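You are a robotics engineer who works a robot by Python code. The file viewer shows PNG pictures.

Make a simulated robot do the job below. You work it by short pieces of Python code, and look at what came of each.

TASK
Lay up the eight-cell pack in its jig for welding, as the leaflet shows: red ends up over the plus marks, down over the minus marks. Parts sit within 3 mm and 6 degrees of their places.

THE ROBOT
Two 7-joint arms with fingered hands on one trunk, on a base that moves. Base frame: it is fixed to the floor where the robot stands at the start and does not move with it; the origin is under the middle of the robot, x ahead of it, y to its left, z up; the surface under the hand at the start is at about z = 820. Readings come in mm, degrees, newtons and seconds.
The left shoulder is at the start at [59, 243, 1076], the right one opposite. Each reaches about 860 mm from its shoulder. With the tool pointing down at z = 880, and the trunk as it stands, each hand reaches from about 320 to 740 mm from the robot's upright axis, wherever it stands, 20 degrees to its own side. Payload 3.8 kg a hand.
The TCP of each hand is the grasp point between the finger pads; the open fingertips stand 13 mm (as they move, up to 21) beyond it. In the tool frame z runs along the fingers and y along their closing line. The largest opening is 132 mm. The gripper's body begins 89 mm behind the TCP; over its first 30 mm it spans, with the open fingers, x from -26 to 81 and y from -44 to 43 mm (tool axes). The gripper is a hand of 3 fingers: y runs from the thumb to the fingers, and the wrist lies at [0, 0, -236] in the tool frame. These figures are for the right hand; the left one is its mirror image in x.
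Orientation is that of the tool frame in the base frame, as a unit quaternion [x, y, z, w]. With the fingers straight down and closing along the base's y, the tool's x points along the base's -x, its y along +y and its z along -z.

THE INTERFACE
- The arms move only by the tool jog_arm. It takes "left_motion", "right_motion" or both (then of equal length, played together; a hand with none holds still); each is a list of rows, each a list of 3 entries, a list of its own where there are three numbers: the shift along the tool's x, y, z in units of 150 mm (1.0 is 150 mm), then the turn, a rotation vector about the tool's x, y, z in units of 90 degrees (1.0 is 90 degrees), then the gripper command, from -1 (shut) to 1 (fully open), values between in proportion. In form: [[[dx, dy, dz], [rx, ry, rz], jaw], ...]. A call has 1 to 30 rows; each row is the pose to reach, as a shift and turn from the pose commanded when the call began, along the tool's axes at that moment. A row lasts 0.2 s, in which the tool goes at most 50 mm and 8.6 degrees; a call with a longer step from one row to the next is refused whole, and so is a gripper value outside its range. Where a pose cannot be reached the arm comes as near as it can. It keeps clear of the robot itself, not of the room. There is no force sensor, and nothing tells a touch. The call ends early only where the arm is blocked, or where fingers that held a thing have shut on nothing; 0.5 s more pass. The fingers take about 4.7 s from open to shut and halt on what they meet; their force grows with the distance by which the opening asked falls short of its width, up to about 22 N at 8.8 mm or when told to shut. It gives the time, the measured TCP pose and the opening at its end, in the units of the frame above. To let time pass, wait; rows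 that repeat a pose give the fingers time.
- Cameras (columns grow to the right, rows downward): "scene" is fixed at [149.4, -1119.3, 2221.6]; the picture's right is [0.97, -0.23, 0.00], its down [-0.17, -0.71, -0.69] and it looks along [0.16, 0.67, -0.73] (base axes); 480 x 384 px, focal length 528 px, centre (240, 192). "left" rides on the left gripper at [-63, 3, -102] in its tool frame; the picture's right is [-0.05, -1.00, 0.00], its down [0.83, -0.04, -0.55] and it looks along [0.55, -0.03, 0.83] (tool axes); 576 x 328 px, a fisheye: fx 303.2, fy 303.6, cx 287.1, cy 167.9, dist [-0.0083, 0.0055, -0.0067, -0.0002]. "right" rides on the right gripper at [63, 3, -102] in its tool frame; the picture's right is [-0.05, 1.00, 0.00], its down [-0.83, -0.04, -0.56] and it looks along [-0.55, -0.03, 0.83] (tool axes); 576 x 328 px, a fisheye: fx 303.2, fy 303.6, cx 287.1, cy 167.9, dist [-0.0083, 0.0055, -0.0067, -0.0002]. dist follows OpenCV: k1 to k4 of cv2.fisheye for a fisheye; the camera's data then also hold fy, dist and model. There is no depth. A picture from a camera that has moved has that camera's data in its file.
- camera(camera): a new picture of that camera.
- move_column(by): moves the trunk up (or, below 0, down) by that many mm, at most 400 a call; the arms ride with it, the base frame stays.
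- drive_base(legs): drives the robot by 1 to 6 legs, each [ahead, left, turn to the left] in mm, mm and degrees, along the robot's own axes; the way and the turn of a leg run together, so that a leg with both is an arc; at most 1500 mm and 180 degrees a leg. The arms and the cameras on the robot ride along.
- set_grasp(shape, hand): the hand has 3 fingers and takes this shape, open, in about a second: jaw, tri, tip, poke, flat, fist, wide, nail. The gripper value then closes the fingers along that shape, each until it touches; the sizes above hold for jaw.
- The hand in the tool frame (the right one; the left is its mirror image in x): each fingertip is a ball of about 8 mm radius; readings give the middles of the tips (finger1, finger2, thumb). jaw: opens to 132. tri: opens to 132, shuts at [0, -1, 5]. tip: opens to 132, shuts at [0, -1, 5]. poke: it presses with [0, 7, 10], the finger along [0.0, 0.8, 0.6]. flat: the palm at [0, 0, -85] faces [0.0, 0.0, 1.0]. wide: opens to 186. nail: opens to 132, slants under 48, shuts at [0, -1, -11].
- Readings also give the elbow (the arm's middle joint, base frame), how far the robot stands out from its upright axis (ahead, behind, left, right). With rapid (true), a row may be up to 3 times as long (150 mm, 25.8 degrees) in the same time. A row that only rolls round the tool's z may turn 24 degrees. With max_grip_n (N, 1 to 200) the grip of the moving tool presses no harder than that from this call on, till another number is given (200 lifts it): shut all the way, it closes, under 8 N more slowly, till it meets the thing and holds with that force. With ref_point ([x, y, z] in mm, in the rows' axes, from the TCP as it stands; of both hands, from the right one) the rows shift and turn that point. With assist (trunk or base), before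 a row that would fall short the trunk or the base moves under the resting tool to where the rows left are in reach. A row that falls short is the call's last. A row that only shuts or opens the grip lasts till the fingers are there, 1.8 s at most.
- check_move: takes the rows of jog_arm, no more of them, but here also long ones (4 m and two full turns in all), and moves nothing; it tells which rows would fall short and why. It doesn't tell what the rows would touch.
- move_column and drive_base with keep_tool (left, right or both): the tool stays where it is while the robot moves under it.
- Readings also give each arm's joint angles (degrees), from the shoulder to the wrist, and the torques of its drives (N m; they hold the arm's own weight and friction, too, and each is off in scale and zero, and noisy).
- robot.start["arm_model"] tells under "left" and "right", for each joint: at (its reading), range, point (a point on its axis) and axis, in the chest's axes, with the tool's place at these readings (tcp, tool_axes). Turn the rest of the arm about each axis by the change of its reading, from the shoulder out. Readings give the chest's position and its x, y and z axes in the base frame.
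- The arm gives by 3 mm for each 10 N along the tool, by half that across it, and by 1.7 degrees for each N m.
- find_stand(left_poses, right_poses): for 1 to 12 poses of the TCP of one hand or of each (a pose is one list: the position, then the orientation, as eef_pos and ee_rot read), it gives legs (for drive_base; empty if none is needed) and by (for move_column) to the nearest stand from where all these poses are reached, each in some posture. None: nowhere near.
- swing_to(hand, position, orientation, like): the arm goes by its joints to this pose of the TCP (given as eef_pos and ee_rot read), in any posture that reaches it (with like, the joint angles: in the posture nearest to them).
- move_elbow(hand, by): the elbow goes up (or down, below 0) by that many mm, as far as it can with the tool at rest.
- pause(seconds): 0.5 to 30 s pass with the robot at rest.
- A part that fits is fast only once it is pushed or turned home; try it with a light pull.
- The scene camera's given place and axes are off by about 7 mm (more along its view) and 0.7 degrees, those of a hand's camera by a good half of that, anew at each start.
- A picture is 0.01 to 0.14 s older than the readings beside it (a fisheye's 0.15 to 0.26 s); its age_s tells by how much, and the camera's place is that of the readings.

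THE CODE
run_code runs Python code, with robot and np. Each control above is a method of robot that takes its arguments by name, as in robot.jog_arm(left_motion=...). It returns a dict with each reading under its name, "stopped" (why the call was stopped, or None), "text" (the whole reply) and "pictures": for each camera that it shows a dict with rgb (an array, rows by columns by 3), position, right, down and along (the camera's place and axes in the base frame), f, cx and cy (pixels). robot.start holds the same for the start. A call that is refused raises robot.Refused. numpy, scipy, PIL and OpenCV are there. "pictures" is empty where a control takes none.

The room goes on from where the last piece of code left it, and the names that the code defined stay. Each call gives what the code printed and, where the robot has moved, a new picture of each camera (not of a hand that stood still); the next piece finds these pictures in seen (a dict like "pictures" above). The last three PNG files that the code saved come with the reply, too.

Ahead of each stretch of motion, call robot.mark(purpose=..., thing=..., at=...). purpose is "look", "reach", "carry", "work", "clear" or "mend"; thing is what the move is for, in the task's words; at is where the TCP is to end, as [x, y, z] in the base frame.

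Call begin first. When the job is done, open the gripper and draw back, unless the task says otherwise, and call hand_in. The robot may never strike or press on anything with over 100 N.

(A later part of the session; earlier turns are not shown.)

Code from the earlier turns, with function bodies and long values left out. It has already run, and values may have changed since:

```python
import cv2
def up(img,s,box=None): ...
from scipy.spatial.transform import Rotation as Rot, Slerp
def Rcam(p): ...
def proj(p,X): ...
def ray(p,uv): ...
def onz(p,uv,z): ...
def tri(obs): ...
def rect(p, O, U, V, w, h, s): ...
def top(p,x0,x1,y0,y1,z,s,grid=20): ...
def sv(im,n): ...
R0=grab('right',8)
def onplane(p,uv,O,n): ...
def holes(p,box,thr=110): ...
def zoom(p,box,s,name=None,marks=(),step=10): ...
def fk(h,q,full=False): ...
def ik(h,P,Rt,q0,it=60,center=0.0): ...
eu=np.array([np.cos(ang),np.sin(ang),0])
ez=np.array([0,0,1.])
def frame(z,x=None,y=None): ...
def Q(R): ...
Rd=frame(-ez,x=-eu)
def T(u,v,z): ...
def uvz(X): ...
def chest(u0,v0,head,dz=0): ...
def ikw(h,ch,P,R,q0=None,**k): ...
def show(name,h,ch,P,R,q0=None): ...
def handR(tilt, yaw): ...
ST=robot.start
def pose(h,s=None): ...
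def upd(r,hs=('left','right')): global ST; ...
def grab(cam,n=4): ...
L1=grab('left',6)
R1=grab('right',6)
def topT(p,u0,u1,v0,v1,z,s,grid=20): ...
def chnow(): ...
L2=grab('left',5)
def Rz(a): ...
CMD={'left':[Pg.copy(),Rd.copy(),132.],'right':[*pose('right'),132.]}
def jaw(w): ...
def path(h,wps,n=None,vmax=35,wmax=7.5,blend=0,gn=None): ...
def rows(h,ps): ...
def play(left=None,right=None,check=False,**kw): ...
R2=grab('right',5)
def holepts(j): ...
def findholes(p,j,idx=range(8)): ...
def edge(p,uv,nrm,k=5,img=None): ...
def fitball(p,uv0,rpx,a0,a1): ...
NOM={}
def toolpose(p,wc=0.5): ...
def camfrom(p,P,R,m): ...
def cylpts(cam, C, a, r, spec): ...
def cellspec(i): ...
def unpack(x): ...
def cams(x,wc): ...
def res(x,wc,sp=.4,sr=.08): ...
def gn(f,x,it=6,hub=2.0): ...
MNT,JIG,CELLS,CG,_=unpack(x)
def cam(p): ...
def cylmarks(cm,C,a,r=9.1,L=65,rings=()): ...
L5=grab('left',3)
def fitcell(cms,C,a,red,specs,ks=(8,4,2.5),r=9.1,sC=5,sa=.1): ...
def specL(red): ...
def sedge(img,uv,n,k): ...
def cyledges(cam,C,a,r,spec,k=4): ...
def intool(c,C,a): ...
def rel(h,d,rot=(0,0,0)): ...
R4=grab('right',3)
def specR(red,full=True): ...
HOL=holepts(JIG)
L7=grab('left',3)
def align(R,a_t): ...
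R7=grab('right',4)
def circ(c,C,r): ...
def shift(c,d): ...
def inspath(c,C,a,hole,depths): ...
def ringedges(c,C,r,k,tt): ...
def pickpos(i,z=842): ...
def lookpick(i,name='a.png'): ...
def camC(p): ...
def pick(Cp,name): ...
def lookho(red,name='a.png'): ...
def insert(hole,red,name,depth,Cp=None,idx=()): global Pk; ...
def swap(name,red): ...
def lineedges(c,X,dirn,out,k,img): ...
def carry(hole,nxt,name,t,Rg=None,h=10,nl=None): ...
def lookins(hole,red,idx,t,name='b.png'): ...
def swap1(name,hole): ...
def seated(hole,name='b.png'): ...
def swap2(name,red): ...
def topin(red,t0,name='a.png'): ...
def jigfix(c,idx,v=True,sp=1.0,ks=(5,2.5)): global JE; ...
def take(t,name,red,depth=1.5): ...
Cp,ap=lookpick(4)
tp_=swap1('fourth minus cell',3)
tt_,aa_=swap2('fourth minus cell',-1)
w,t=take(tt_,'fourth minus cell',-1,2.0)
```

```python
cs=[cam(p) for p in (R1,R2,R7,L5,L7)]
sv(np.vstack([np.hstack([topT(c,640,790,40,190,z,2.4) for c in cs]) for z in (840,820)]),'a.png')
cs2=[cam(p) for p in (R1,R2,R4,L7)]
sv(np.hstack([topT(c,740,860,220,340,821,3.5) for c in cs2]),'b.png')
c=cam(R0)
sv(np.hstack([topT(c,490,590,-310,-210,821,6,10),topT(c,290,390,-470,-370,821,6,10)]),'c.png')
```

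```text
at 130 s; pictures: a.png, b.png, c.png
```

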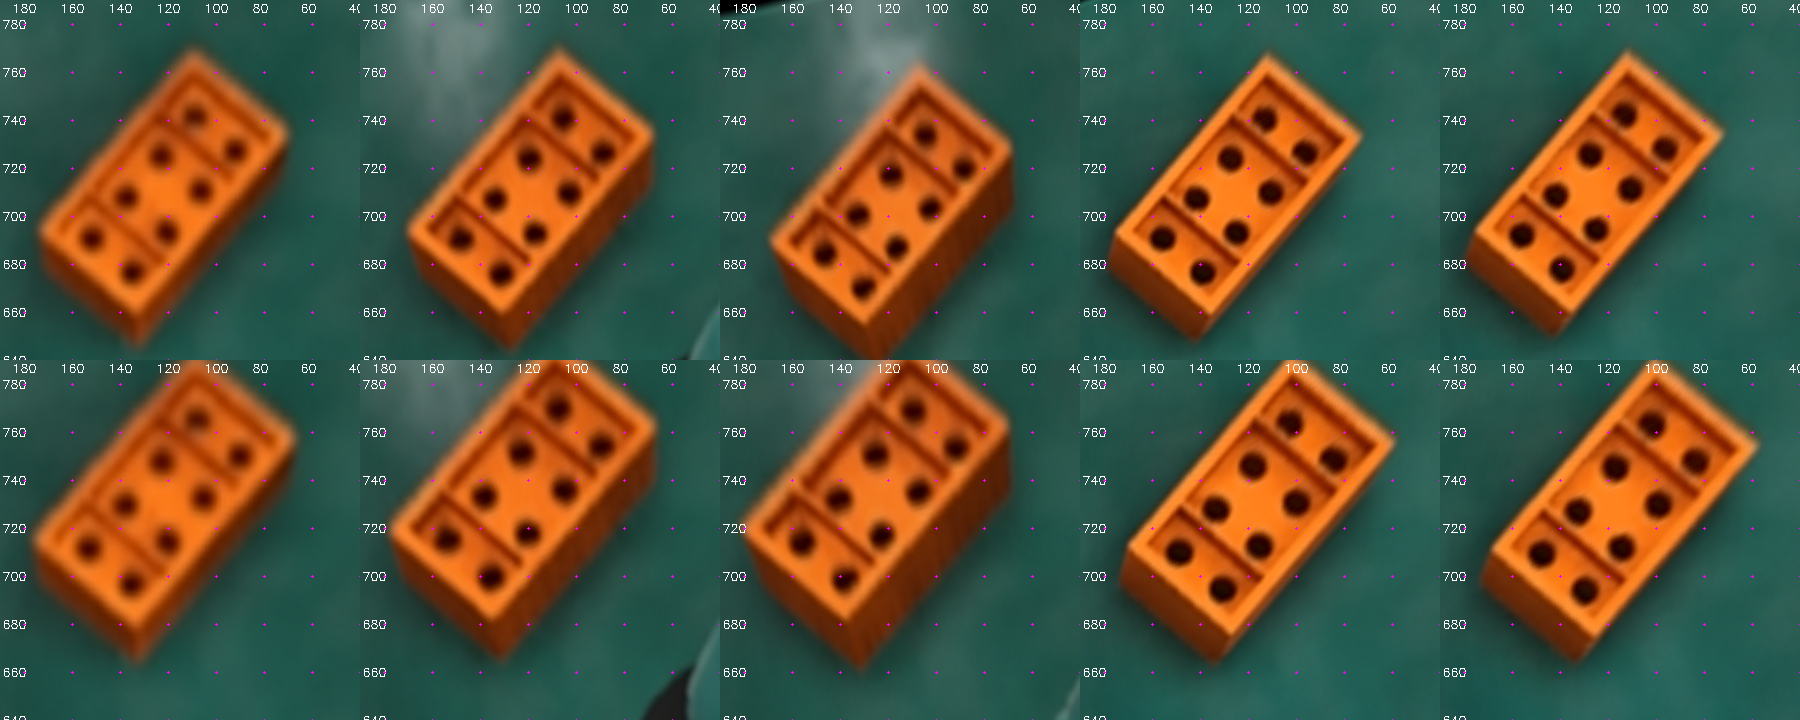

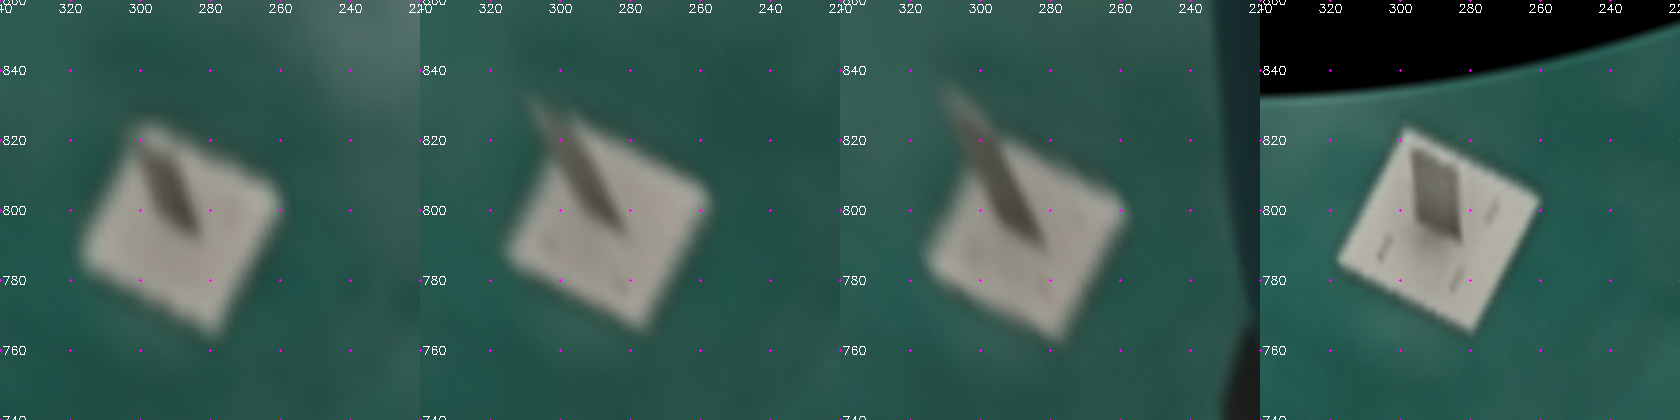

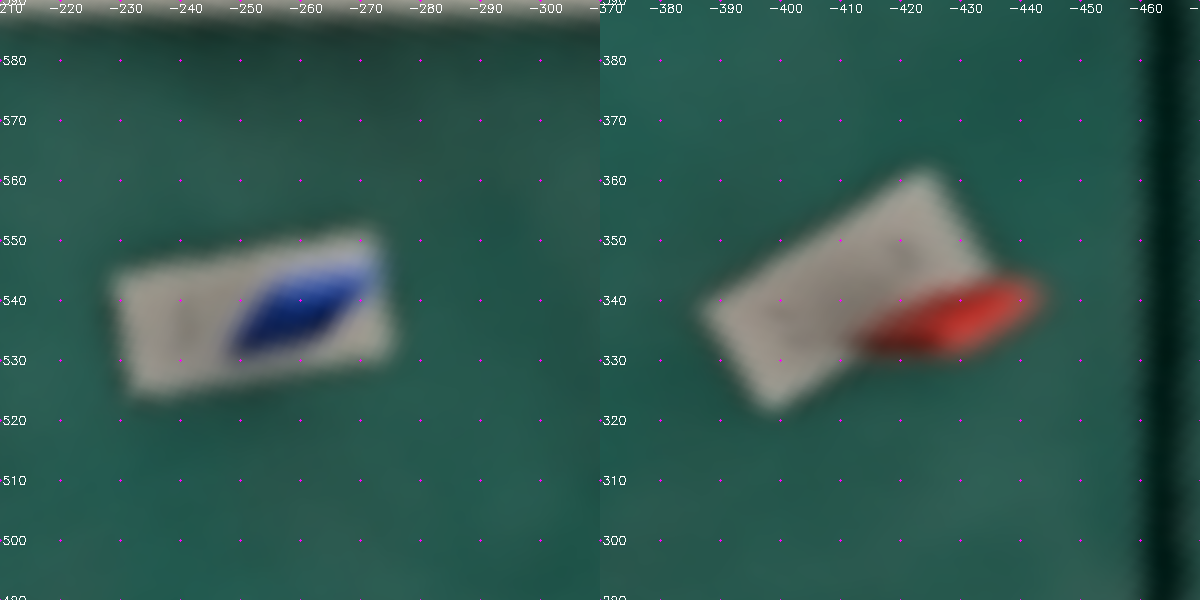

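```python
S2=grab('scene',6)
def side(p,v,u0=-350,u1=450,z0=-50,z1=1350,s=.8):
    im=rect(p,T(u0,v,z1),eu,-ez,u1-u0,z1-z0,s).copy()
    for u in range(-300,u1,100):
        cv2.putText(im,str(u),(int((u-u0)*s)-10,12),0,.4,(255,0,0),1)
        for z in range(0,z1,100): cv2.circle(im,(int((u-u0)*s),int((z1-z)*s)),2,(255,0,255),-1)
    for z in range(0,z1,100): cv2.putText(im,str(z),(0,int((z1-z)*s)+4),0,.4,(255,0,0),1)
    return im
sv(np.hstack([side(S2,0),side(S2,105),side(cam(L1),105)]),'a.png')
zoom(S2,(0,100,300,384),4,'b.png',step=20);zoom(L2,(200,150,576,328),4,'c.png',step=20)
print(ST['stands out'],ST['robot x, y, heading'],uvz(np.array(ST['chest position'])),ST['trunk travel left (down, up)'])
P_,R_,_=CMD['left']
for tgt in (T(712,122,836),T(794,288,836)):
    print(robot.check_move(left_motion=rows('left',[[T(500,330,960),Rd,27],[tgt,Rz(-41)@Rd,27]]))['text'])
```

```text
[519.0, 280.0, 564.0, 438.0] [-30.9, 101.3, 13.4] [  30.29  106.62 1086.3 ] [-386.0, 95.0]
left hand would fall short: row 2 (row 2: the arm is stretched; short by 61.0 mm and 8.0 degrees; no clear posture reaches the last pose from here; it does with the base 100.0 mm ahead and 0.0 to the left and the trunk moved by -150.0; it does with the tool turned by [9.0, -29.0, 0.0] degrees about the base axes; with assist the robot looks for a place from which the rows are in reach)
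left fingertips at the last pose, as now bent (base frame): [[683.0, 286.0, 831.0], [663.0, 298.0, 831.0], [659.0, 265.0, 832.0]]
left hand would fall short: row 2 (row 2: the arm is stretched; short by 107.0 mm and 14.0 degrees; no clear posture reaches the last pose from here; it does with the base 200.0 mm ahead and 0.0 to the left; with assist the robot looks for a place from which the rows are in reach)
left fingertips at the last pose, as now bent (base frame): [[726.0, 466.0, 831.0], [705.0, 478.0, 831.0], [701.0, 445.0, 832.0]]
at 130 s; pictures: scene, a.png, b.png, c.png
```

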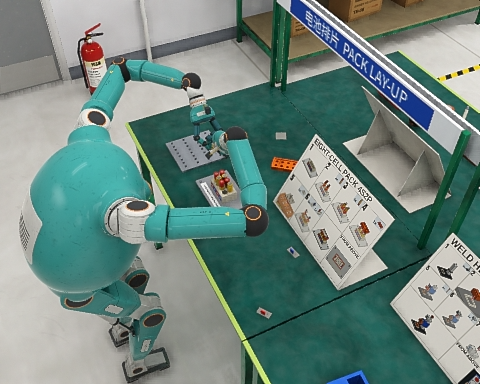

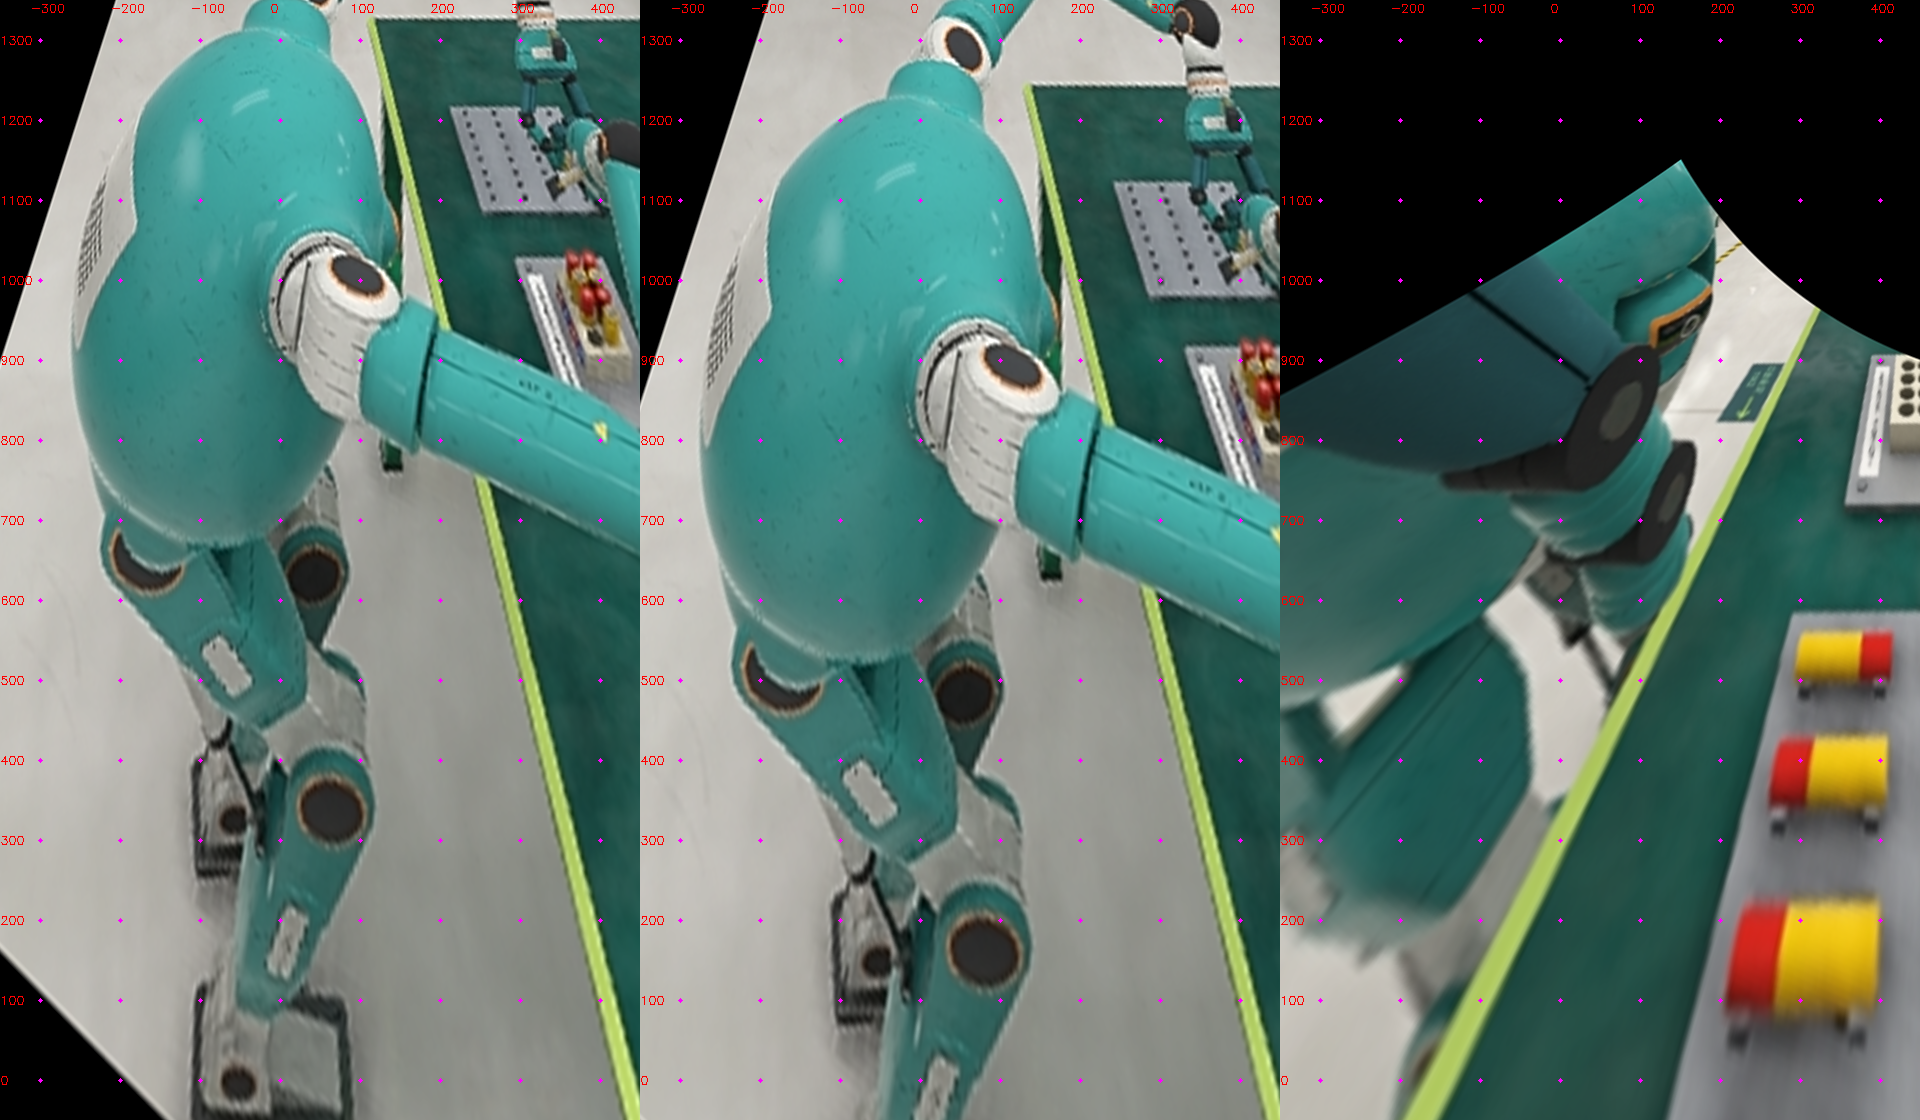

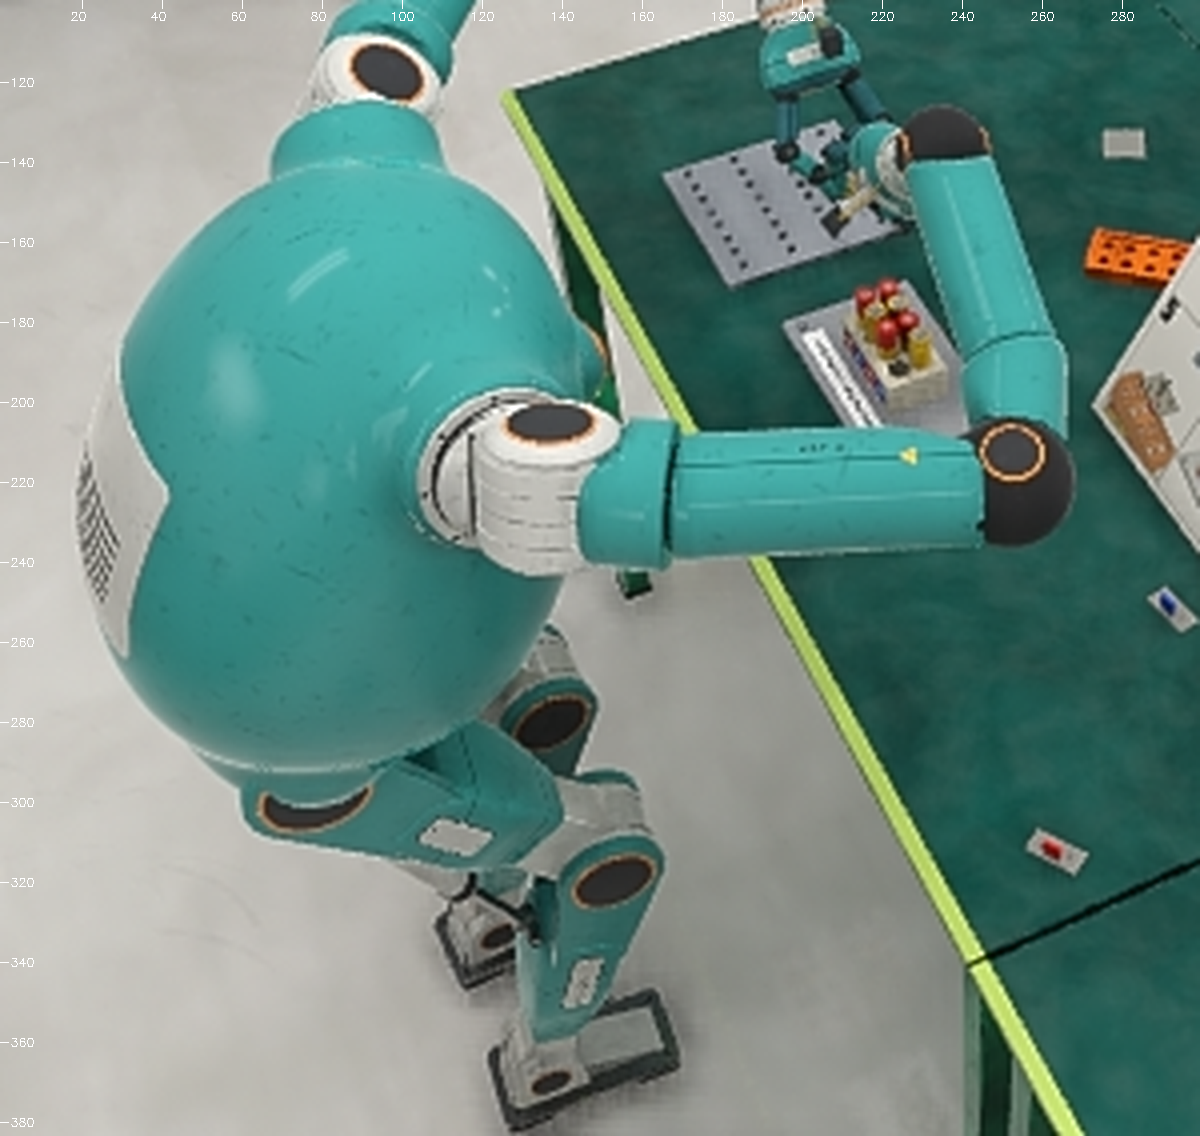

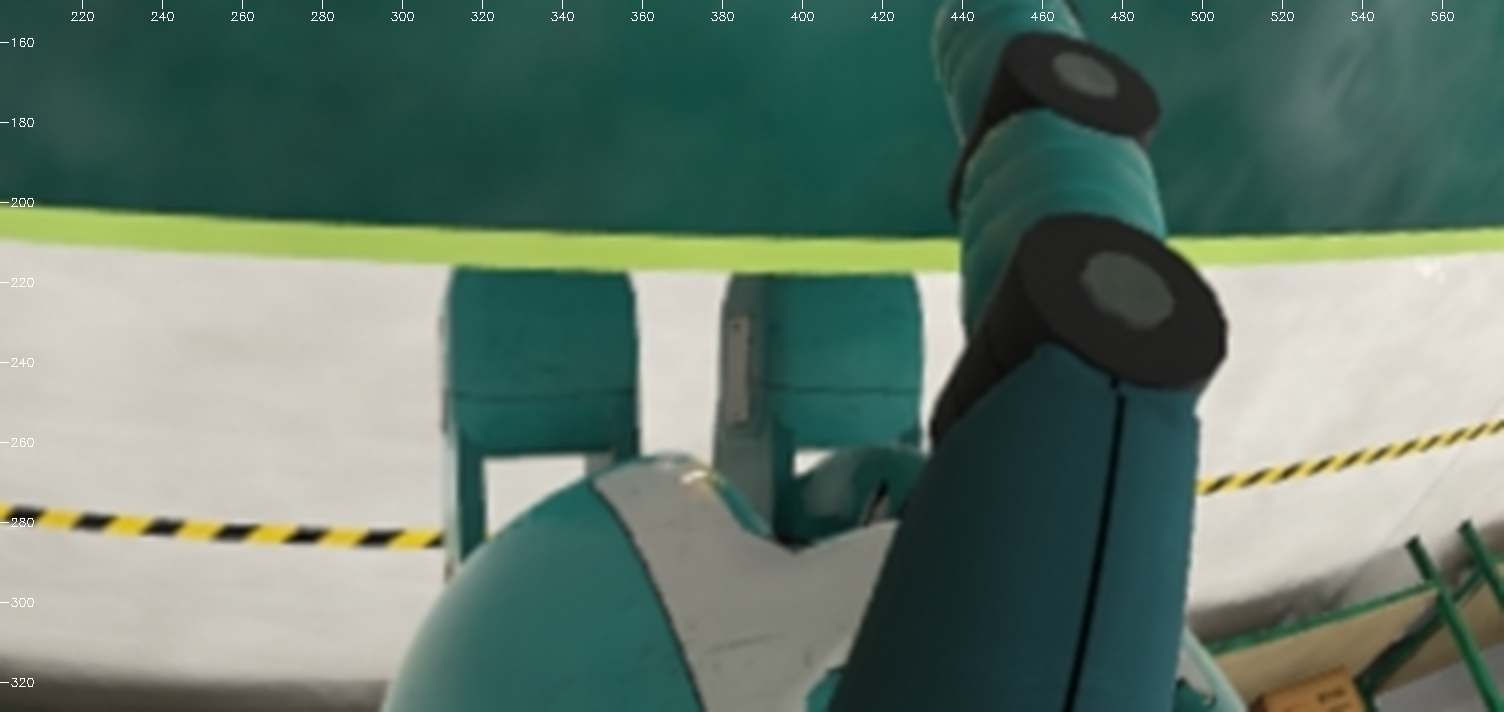

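```python
def best(name,h,ch,P,R,q0,n=8):
    out=[]; rng=np.random.default_rng(0)
    for k in range(n):
        q=np.array(q0,float); 
        if k: q+=rng.normal(0,20,7); q[6]=rng.uniform(-170,170)
        q,e,er,m,pts=ikw(h,ch,P,R,q,center=.3,it=50)
        out.append((e>.5 or er>.3,-m,q,e,er,pts))
    out.sort(key=lambda o:(o[0],o[1]+o[3]+o[4])); o=out[0]
    print(f'  {name:16s}',o[2].round(0),'err %.1f %.1f margin %.0f'%(o[3],o[4],-o[1]),'elbow',uvz(ch[1]@o[5][3]+ch[0]).round(0)); return o[2]
ql=[105,70,-78,106,-82,84,-30];qr=[116,48,-72,103,99,-90,-30]
for (u0,v0,hd) in [(40,95,-28),(45,60,-27)]:
    ch=chest(u0,v0,13+hd); print(u0,v0,hd)
    for nm,P_,y in (('cover',T(712,122,838),-41),('cover hi',T(712,122,930),-41),('cover pl',T(445,97,900),-90),('cover pl hi',T(445,97,950),-90),('bridge',T(794,288,838),63),('bridge b',T(794,288,838),-117),('bridge hi',T(794,288,890),63),('bridge pl',T(445,97,920),0),('bridge pl b',T(445,97,920),180)):
        best(nm,'left',ch,P_,Rz(y)@Rd,ql,3)
    for nm,P_,y in (('blue',T(530,-252,838),-82),('blue pl',T(445,55,930),0),('red 122',T(334,-415,838),122),('red pl 0',T(445,140,940),0),('red -58',T(334,-415,838),-58),('red pl 180',T(445,140,940),180)):
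        best(nm,'right',ch,P_,Rz(y)@Rd,qr,5)
```

```text
40 95 -28
  cover            [105.  74. -84.  82. -81.  79. -73.] err 0.0 0.0 margin 36 elbow [ 533.  357. 1125.]
  cover hi         [117.  77. -87.  81. -76.  88. -74.] err 0.0 0.0 margin 27 elbow [ 526.  356. 1169.]
  cover pl         [112.  82. -76. 138. -79.  83. -71.] err 0.0 0.0 margin 6 elbow [ 516.  386. 1165.]
  cover pl hi      [119.  83. -73. 136. -70.  88. -73.] err 0.0 0.0 margin 8 elbow [ 508.  389. 1188.]
  bridge           [102.  81. -89.  59. -73.  78.  -0.] err 0.0 0.0 margin 37 elbow [ 519.  395. 1126.]
  bridge b         [ 111.   81. -105.   59.  -66.   74.  172.] err 0.0 6.0 margin 0 elbow [ 520.  386. 1145.]
  bridge hi        [108.  83. -89.  58. -74.  85.  -0.] err 0.0 0.0 margin 30 elbow [ 516.  396. 1146.]
  bridge pl        [115.  82. -74. 137. -75.  85.  19.] err 0.0 0.0 margin 7 elbow [ 513.  388. 1174.]
  bridge pl b      [ 108.   81.  -66.  137.  -76.   89. -160.] err 0.0 0.0 margin 7 elbow [ 518.  387. 1155.]
  blue             [112.  42. -82.  73.  95. -83.  19.] err 0.0 0.0 margin 32 elbow [ 253. -360. 1106.]
  blue pl          [131.  18. -78.  87. 104. -87. -21.] err 0.0 0.0 margin 28 elbow [ 314. -214. 1174.]
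  red 122          [101.  84. -79. 106.  95. -79. 165.] err 0.0 0.0 margin 7 elbow [  46. -471. 1131.]
  red pl 0         [135.   4. -75.  73. 104. -89. -19.] err 0.0 0.0 margin 26 elbow [ 320. -132. 1173.]
  red -58          [100.  84. -78. 106.  95. -79. -15.] err 0.0 0.0 margin 36 elbow [  46. -471. 1129.]
  red pl 180       [140.   5. -82.  74. 112. -83. 159.] err 0.0 0.0 margin 13 elbow [ 312. -127. 1201.]
45 60 -27
  cover            [103.  78. -83.  85. -82.  79. -74.] err 0.0 0.0 margin 36 elbow [ 526.  351. 1127.]
  cover hi         [116.  80. -86.  84. -76.  88. -76.] err 0.0 0.0 margin 27 elbow [ 519.  350. 1169.]
  cover pl         [108.  87. -71. 142. -79.  84. -74.] err 0.0 0.0 margin 2 elbow [ 501.  390. 1161.]
  cover pl hi      [115.  89. -69. 140. -69.  89. -75.] err 0.0 0.0 margin 4 elbow [ 494.  392. 1183.]
  bridge           [101.  83. -89.  59. -73.  78.  -4.] err 0.0 0.0 margin 37 elbow [ 514.  379. 1126.]
  bridge b         [107.  83. -99.  59. -68.  75. 172.] err 0.0 3.4 margin 0 elbow [ 515.  373. 1138.]
  bridge hi        [107.  85. -89.  58. -74.  85.  -4.] err 0.0 0.0 margin 30 elbow [ 510.  380. 1146.]
  bridge pl        [110.  88. -69. 141. -75.  86.  16.] err 0.0 0.0 margin 3 elbow [ 498.  391. 1168.]
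  bridge pl b      [ 102.   87.  -60.  141.  -75.   90. -163.] err 0.0 0.0 margin 3 elbow [ 503.  390. 1151.]
  blue             [113.  42. -82.  78.  95. -83.  25.] err 0.0 0.0 margin 32 elbow [ 267. -390. 1109.]
  blue pl          [131.  13. -77.  85. 104. -87. -18.] err 0.0 0.0 margin 28 elbow [ 328. -220. 1173.]
  red 122          [101.  85. -79. 113.  94. -78. 172.] err 0.0 0.0 margin 0 elbow [  55. -507. 1133.]
  red pl 0         [136.  -1. -74.  69. 104. -90. -18.] err 0.0 0.0 margin 22 elbow [ 326. -134. 1171.]
  red -58          [ 94.  84. -70. 113.  93. -82.  -8.] err 0.0 0.0 margin 31 elbow [  53. -509. 1116.]
  red pl 180       [141.   0. -81.  69. 112. -84. 160.] err 0.0 0.0 margin 12 elbow [ 319. -130. 1197.]
at 130 s; pictures: none, as the robot has not moved
```

```python
for (u0,v0,hd) in [(45,125,-22),(50,140,-20),(40,140,-25)]:
    ch=chest(u0,v0,13+hd); print(u0,v0,hd)
    for nm,P_,y in (('cover hi',T(712,122,930),-41),('cover pl',T(445,97,900),-90),('bridge hi',T(794,288,890),63)):
        best(nm,'left',ch,P_,Rz(y)@Rd,ql,1)
    for nm,P_,y in (('blue',T(530,-252,880),-82),('red pl 0',T(445,140,940),0),('red -58',T(334,-415,838),-58),('red 122',T(334,-415,838),122),('red pl 180',T(445,140,940),180)):
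        best(nm,'right',ch,P_,Rz(y)@Rd,qr,5)
```

```text
45 125 -22
  cover hi         [121.  62. -89.  71. -75.  88. -75.] err 0.0 0.0 margin 27 elbow [ 524.  354. 1171.]
  cover pl         [120.  67. -82. 130. -79.  81. -70.] err 0.0 0.0 margin 14 elbow [ 517.  385. 1175.]
  bridge hi        [111.  69. -87.  52. -76.  87.   1.] err 0.0 0.0 margin 28 elbow [ 519.  405. 1137.]
  blue             [114.  56. -82.  81.  99. -85.  19.] err 0.0 0.0 margin 30 elbow [ 252. -361. 1135.]
  red pl 0         [132.  16. -77.  87. 105. -88. -13.] err 0.0 0.0 margin 27 elbow [ 349. -143. 1180.]
  red -58          [ 90.  95. -72. 107.  97. -77. -20.] err 0.0 0.0 margin 37 elbow [  43. -446. 1137.]
  red 122          [ 91.  95. -72. 107.  97. -77. 160.] err 0.0 0.0 margin 12 elbow [  43. -445. 1138.]
  red pl 180       [141.  17. -88.  87. 115. -78. 163.] err 0.0 0.0 margin 9 elbow [ 335. -134. 1225.]
50 140 -20
  cover hi         [122.  56. -90.  68. -74.  88. -74.] err 0.0 0.0 margin 27 elbow [ 524.  355. 1171.]
  cover pl         [122.  62. -83. 126. -79.  81. -70.] err 0.0 0.0 margin 18 elbow [ 519.  384. 1178.]
  bridge hi        [112.  65. -88.  50. -76.  87.   3.] err 0.0 0.0 margin 28 elbow [ 521.  411. 1137.]
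  blue             [113.  61. -82.  84.  99. -85.  19.] err 0.0 0.0 margin 30 elbow [ 252. -359. 1137.]
  red pl 0         [131.  21. -77.  92. 105. -87. -11.] err 0.0 0.0 margin 28 elbow [ 360. -147. 1183.]
  red -58          [ 80.  99. -63. 106.  97. -77. -23.] err 0.0 0.0 margin 38 elbow [  42. -431. 1138.]
  red 122          [ 86. 100. -69. 107.  98. -76. 157.] err 0.0 0.0 margin 15 elbow [  44. -430. 1144.]
  red pl 180       [141.  23. -90.  92. 115. -76. 165.] err 0.0 0.0 margin 7 elbow [ 343. -135. 1235.]
40 140 -25
  cover hi         [120.  64. -89.  72. -75.  88. -73.] err 0.0 0.0 margin 27 elbow [ 528.  358. 1170.]
  cover pl         [119.  69. -82. 129. -79.  82. -69.] err 0.0 0.0 margin 15 elbow [ 523.  383. 1174.]
  bridge hi        [110.  73. -87.  54. -76.  86.   3.] err 0.0 0.0 margin 29 elbow [ 522.  413. 1138.]
  blue             [117.  51. -86.  74. 101. -84.  14.] err 0.0 0.0 margin 31 elbow [ 244. -336. 1140.]
  red pl 0         [132.  15. -77.  84. 104. -88. -17.] err 0.0 0.0 margin 27 elbow [ 331. -136. 1179.]
  red -58          [ 96.  90. -76. 101.  97. -78. -23.] err 0.0 0.0 margin 37 elbow [  41. -429. 1133.]
  red 122          [ 95.  89. -75. 101.  96. -78. 157.] err 0.0 0.0 margin 15 elbow [  41. -430. 1131.]
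  red pl 180       [140.  16. -86.  85. 113. -80. 160.] err 0.0 0.0 margin 12 elbow [ 320. -128. 1217.]
at 130 s; pictures: none, as the robot has not moved
```

```python
RC=Rz(-41)@Rd
OFFR=T(0.4,-1.5,-0.3)
carry(7,(T(560,205,975),RC,72),'fourth minus cell',np.array([-.3,2.9,-1.6]),nl=17)
ci,Ci,ai=lookins(7,-1,[7],np.array([-.3,2.9,-1.6]))
L10=grab('left',4)
```

```text
t 131.1 stopped None
  left uvz [455.48 208.97 964.  ] w 26.1 q [89.6, 80.8, -53.0, 114.8, -57.1, 58.3, -130.9]
   off [ 0.48 -0.98  0.46] [-0.01  0.16  0.1 ] tips [[-11.6, 20.8, 4.8], [11.7, 20.8, 4.8], [-0.7, -22.2, 3.8]]
t 135.0 stopped None
  left uvz [559.3  206.52 974.8 ] w 72.0 q [122.3, 50.0, -75.3, 79.6, -78.1, 96.6, -73.6]
  right uvz [434.5  61.4 935. ] w 11.3 q [118.2, 51.6, -72.2, 108.7, 101.9, -91.2, -27.9]
   off [-0.7   1.52 -0.2 ] [ 0.1  -0.05  0.08] tips [[-12.2, 43.9, 6.1], [11.9, 44.1, 5.4], [-0.3, -44.9, 3.9]]
   off [ 0.38 -0.43 -0.23] [0.16 0.05 0.  ] tips [[12.6, 13.2, 5.2], [-11.7, 11.9, 5.5], [0.1, -12.3, 2.6]]
  jigfix right [0.11 0.81 1.26] r 9.62 n 27 res 0.31 sd [0.2  0.12 0.44]
foot [ 0.21  1.   10.25] lean [ 0.64 -0.13 57.3 ] res 0.12 38 (array([-1.01,  2.78, -0.58]), array([ -0.54,   0.68, -57.29]))
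at 135 s; pictures: scene, right, left, b.png
```

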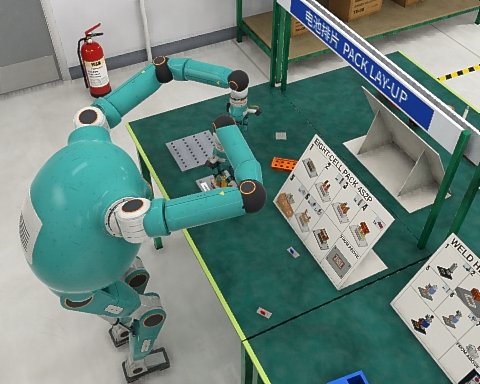

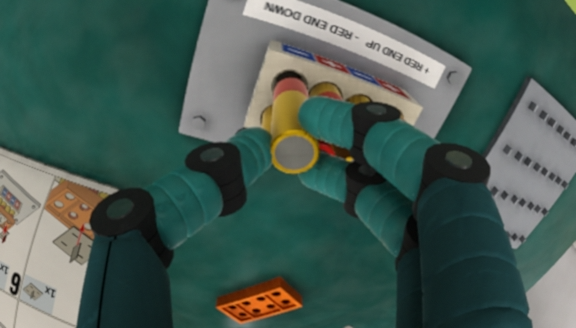

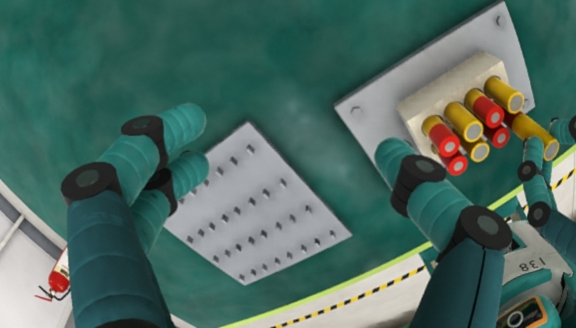

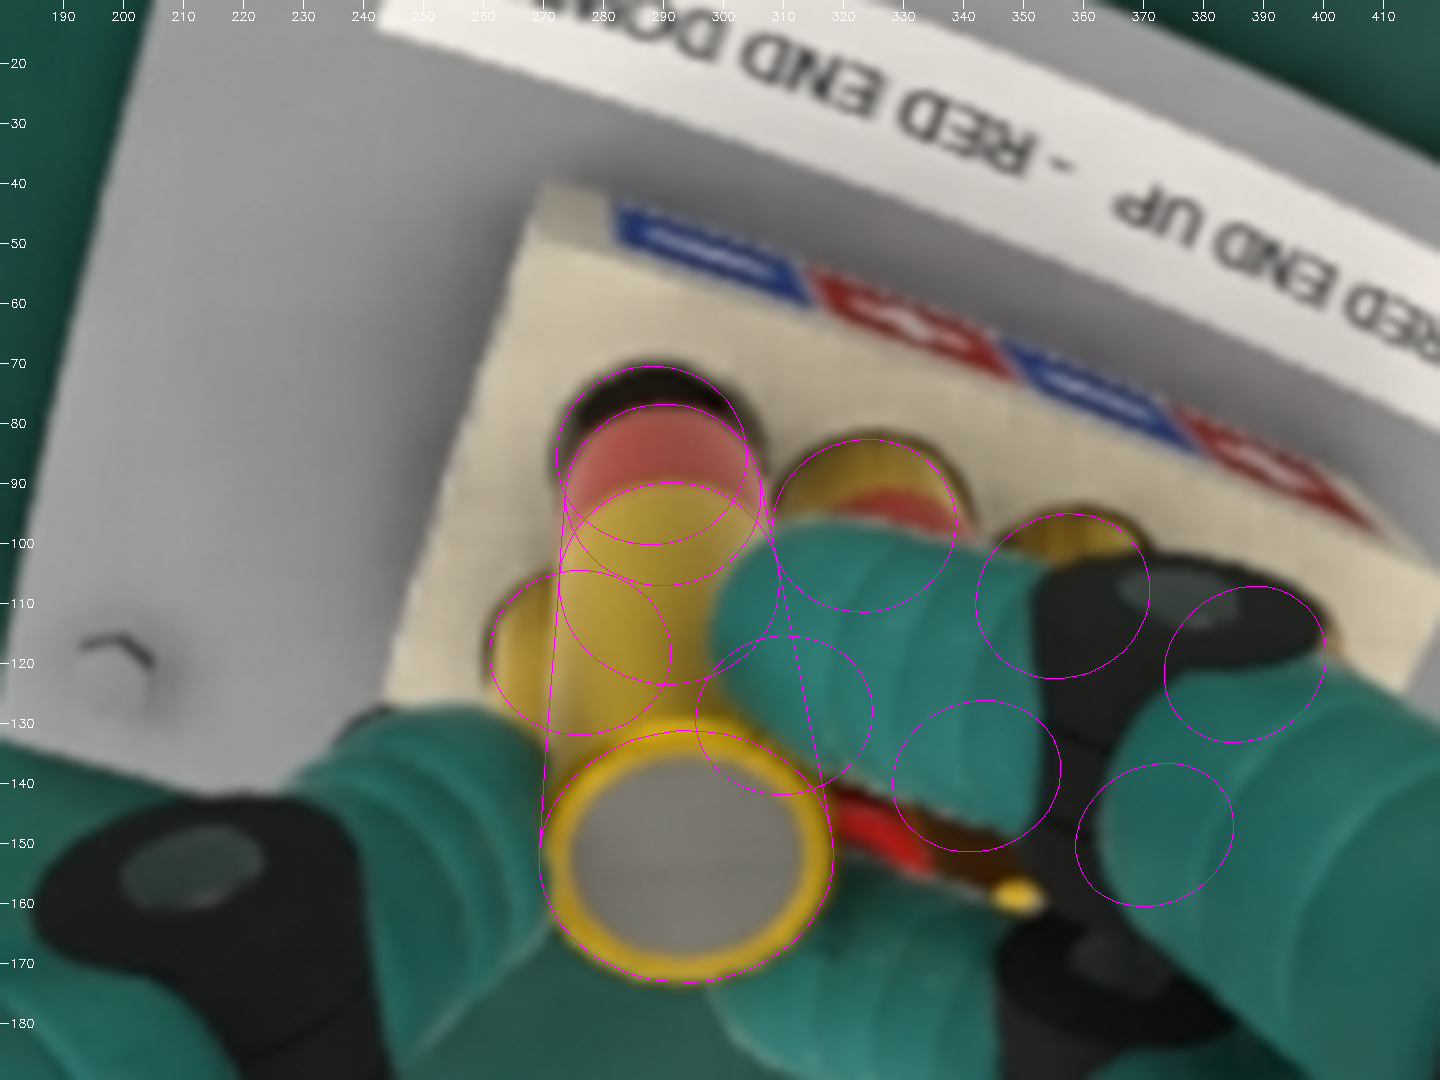

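```python
d_=-0.65*ci['R'][:,1]-[0,0,.7]; ci=shift(ci,d_); Ci=Ci+d_
insert(7,-1,'fourth minus cell',12.5,None,[])
```

```text
t 136.5 stopped None
  right uvz [433.44  60.83 913.3 ] w 11.2 q [116.3, 51.2, -73.4, 110.3, 98.7, -89.6, -26.8]
   off [ 0.49 -0.76  0.1 ] [-0.01 -0.03  0.25] tips [[12.6, 13.2, 5.2], [-11.7, 11.9, 5.5], [0.1, -12.3, 2.6]]
dtorque [ 0.13 -0.53 -0.09 -0.49 -0.08 -0.13 -0.05]
foot [  0.52   0.07 -13.35] res 0.11 (array([-1.62,  2.78,  0.27]), array([ -0.64,   0.8 , -57.29]))
at 137 s; pictures: scene, right, a.png
```

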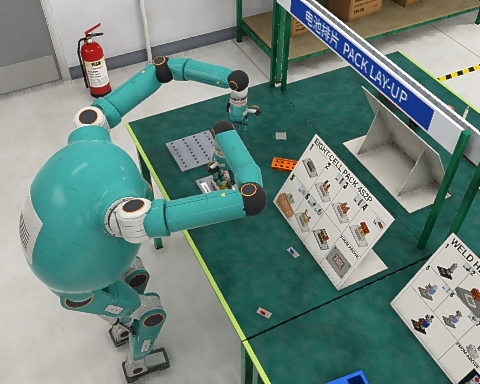

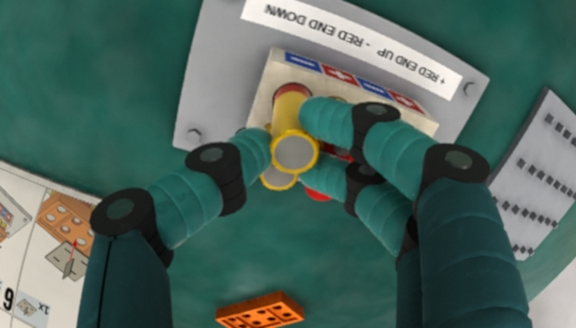

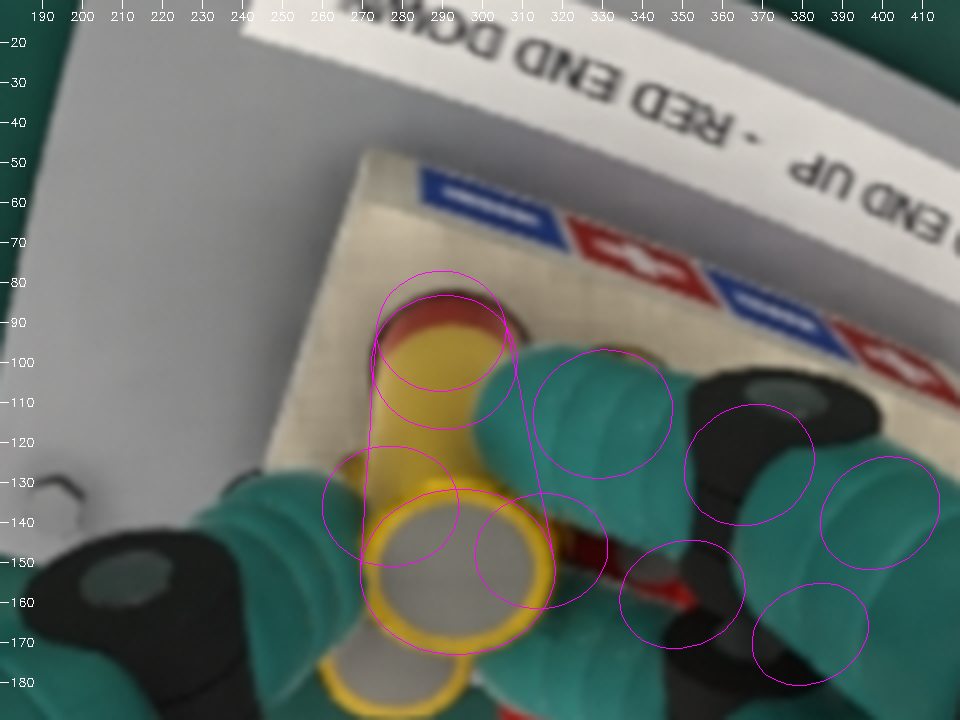

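```python
P_,R_,_=CMD['right']; PW=T(335,-30,938); RW=Rz(48)@Rd
robot.mark(purpose='clear',thing='fourth minus cell',at=PW.tolist())
r=play(None,[[P_,R_,22]]); tp_=seated(7); assert tp_[2]<40
r=play(None,path('right',[(np.r_[P_[:2],940],R_,22),(PW,RW,22)],blend=.7,vmax=22))
R9=grab('right',4);L11=grab('left',4)
c=cam(R9);zoom(R9,(180,120,420,300),6,'a.png',[circ(c,h+[0,0,35],9.1) for h in HOL])
c=cam(L11);zoom(L11,(380,30,560,200),6,'b.png',[circ(c,h+[0,0,35],9.1) for h in HOL]);
```

```text
t 137.9 stopped None
  right uvz [433.56  60.9  913.7 ] w 21.7 q [116.3, 51.2, -73.4, 110.3, 98.8, -89.7, -26.8]
   off [ 0.61 -0.68  0.5 ] [-0.12 -0.04  0.25] tips [[12.4, 19.1, 5.6], [-11.6, 18.5, 5.2], [0.3, -20.0, 3.4]]
  jigfix right [-0.3   0.24 -2.91] r 9.35 n 12 res 0.10 sd [0.26 0.13 0.6 ]
top [ 0.15  1.12 34.91] res 0.22 21
t 140.4 stopped None
  right uvz [335.3  -32.05 937.8 ] w 22.2 q [113.9, 70.7, -65.5, 136.4, 106.6, -91.0, -45.2]
   off [ 0.3  -2.05 -0.2 ] [ 0.07 -0.22  0.06] tips [[12.4, 19.1, 5.6], [-11.6, 18.5, 5.2], [0.3, -20.0, 3.4]]
at 140 s; pictures: scene, right, a.png, b.png
```

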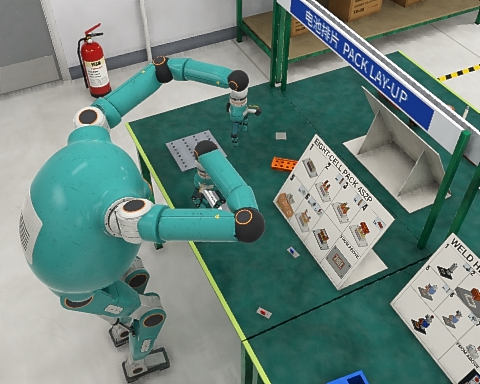

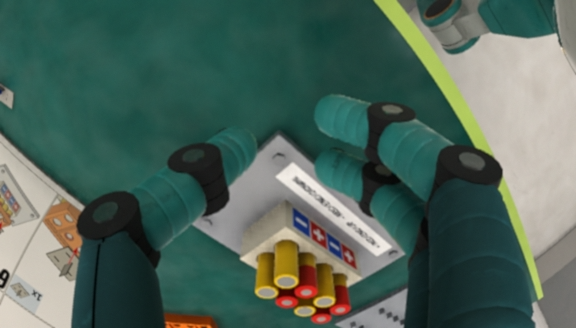

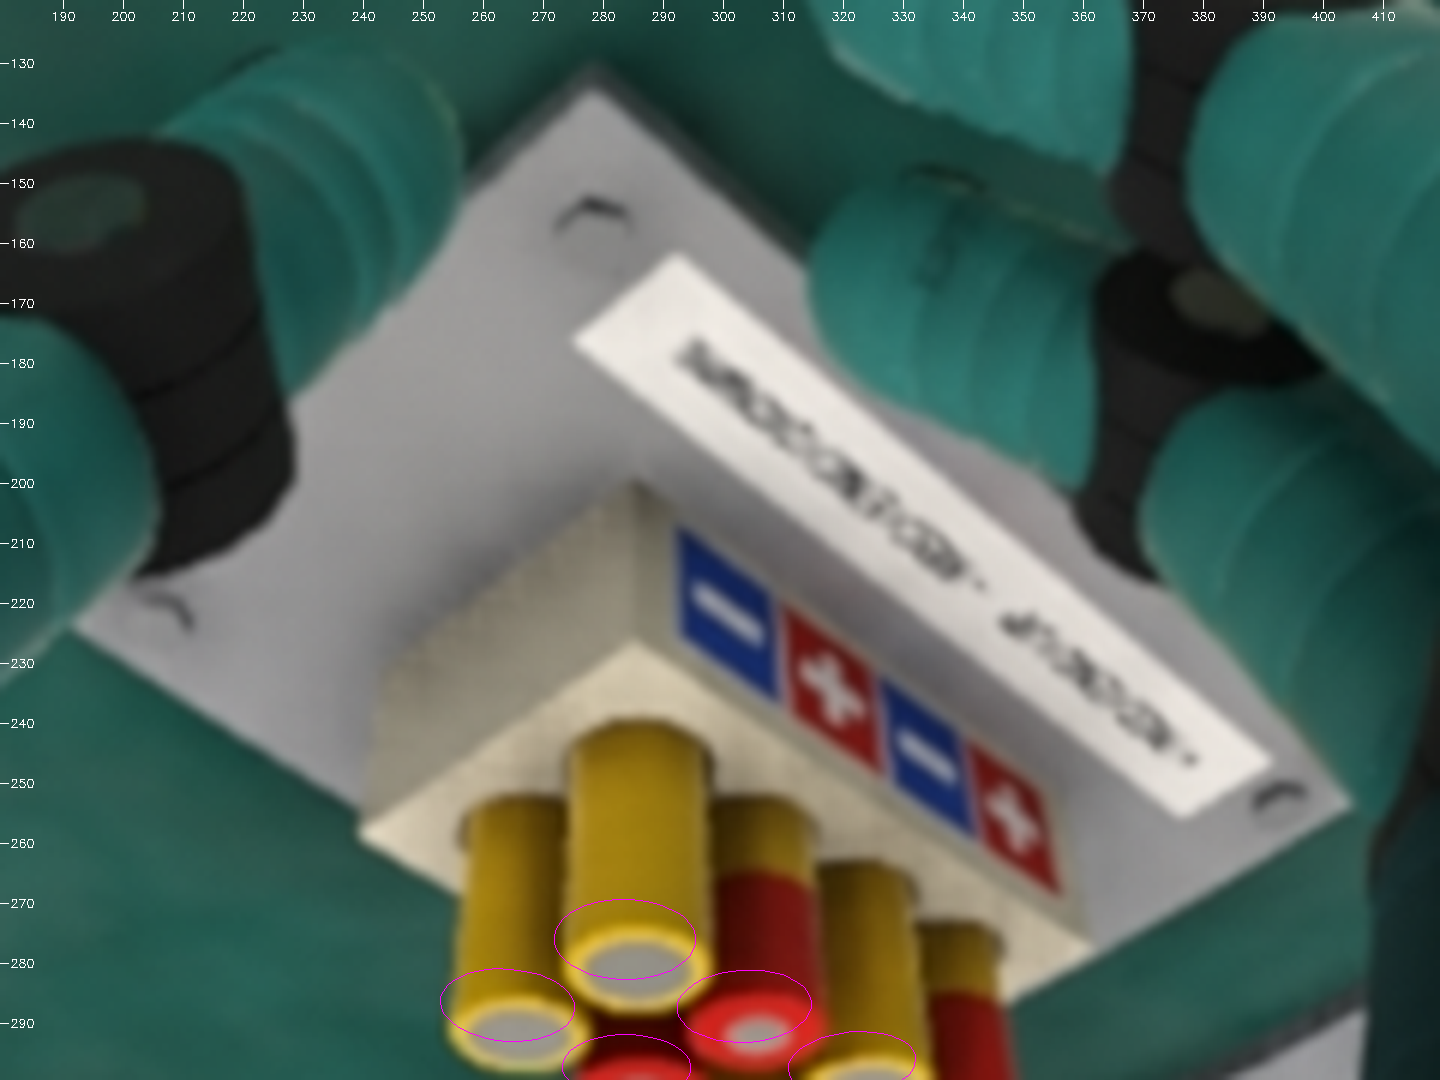

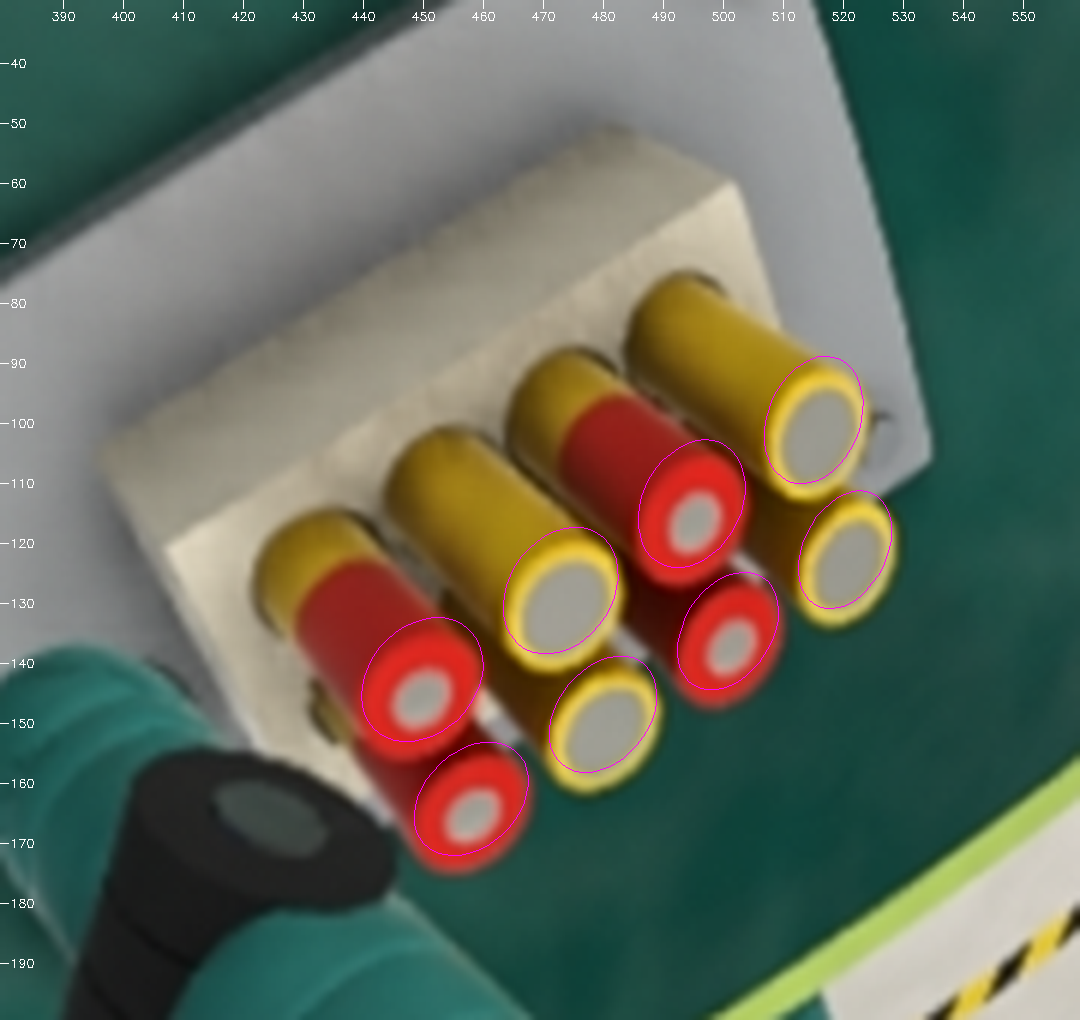

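```python
robot.mark(purpose='reach',thing='orange top holder',at=T(712,122,838).tolist())
r=upd(robot.drive_base(legs=[[46,38,-21.4]],keep_tool='both'))
print(r['robot x, y, heading'],uvz(np.r_[r['robot x, y, heading'][:2],0]),r['chest position'],r['trunk travel left (down, up)'])
for h in CMD:
    P,R=pose(h); print(h,'off',uvz(P-CMD[h][0]),uvz(Rot.from_matrix(R@CMD[h][1].T).as_rotvec(degrees=True)))
R10=grab('right',4);L12=grab('left',4)
```

```text
t 144.1 stopped None
  left uvz [560.3  203.31 975.6 ] w 72.1 q [116.5, 84.3, -72.5, 114.0, -72.6, 94.2, -52.5]
  right uvz [335.27 -32.15 937.7 ] w 22.2 q [118.2, 51.5, -67.3, 129.7, 104.3, -91.8, -53.7]
[12.9, 141.6, -8.0] [ 44.47 135.05   0.  ] [50.6, 136.7, 1086.9] [-387.0, 95.0]
left off [ 0.3  -1.69  0.6 ] [-0.16 -0.31 -0.26]
right off [ 0.27 -2.15 -0.3 ] [-0.29 -0.21 -0.19]
at 144 s; pictures: scene
```

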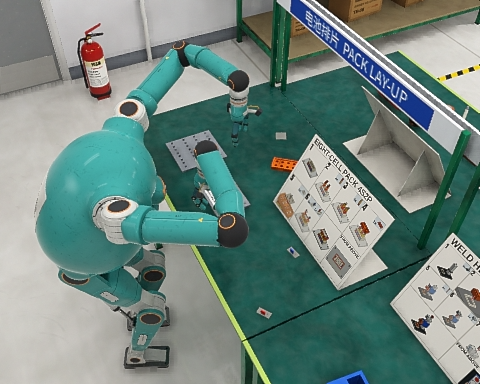

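```python
pl=path('left',[(T(712,123,895),RC,72)],vmax=25)
c_=play(pl+[[T(712,123,838),RC,72]],check=True)
assert 'every row is in reach' in c_['text']
r=play(pl)
L13=grab('left',4)
zoom(L13,(170,0,410,220),6,'a.png');
```

```text
11 every row is in reach
left fingertips at the last pose, as now bent (base frame): [[698.0, 312.0, 833.0], [677.0, 323.0, 833.0], [646.0, 239.0, 835.0]]
t 146.6 stopped None
  left uvz [711.6  121.22 894.1 ] w 72.1 q [112.0, 58.1, -78.3, 70.0, -82.8, 89.5, -73.1]
   off [-0.4  -1.78 -0.9 ] [-0.   -0.26 -0.26] tips [[-12.2, 43.9, 6.1], [11.9, 44.1, 5.4], [-0.3, -44.9, 3.9]]
at 147 s; pictures: scene, left, a.png
```

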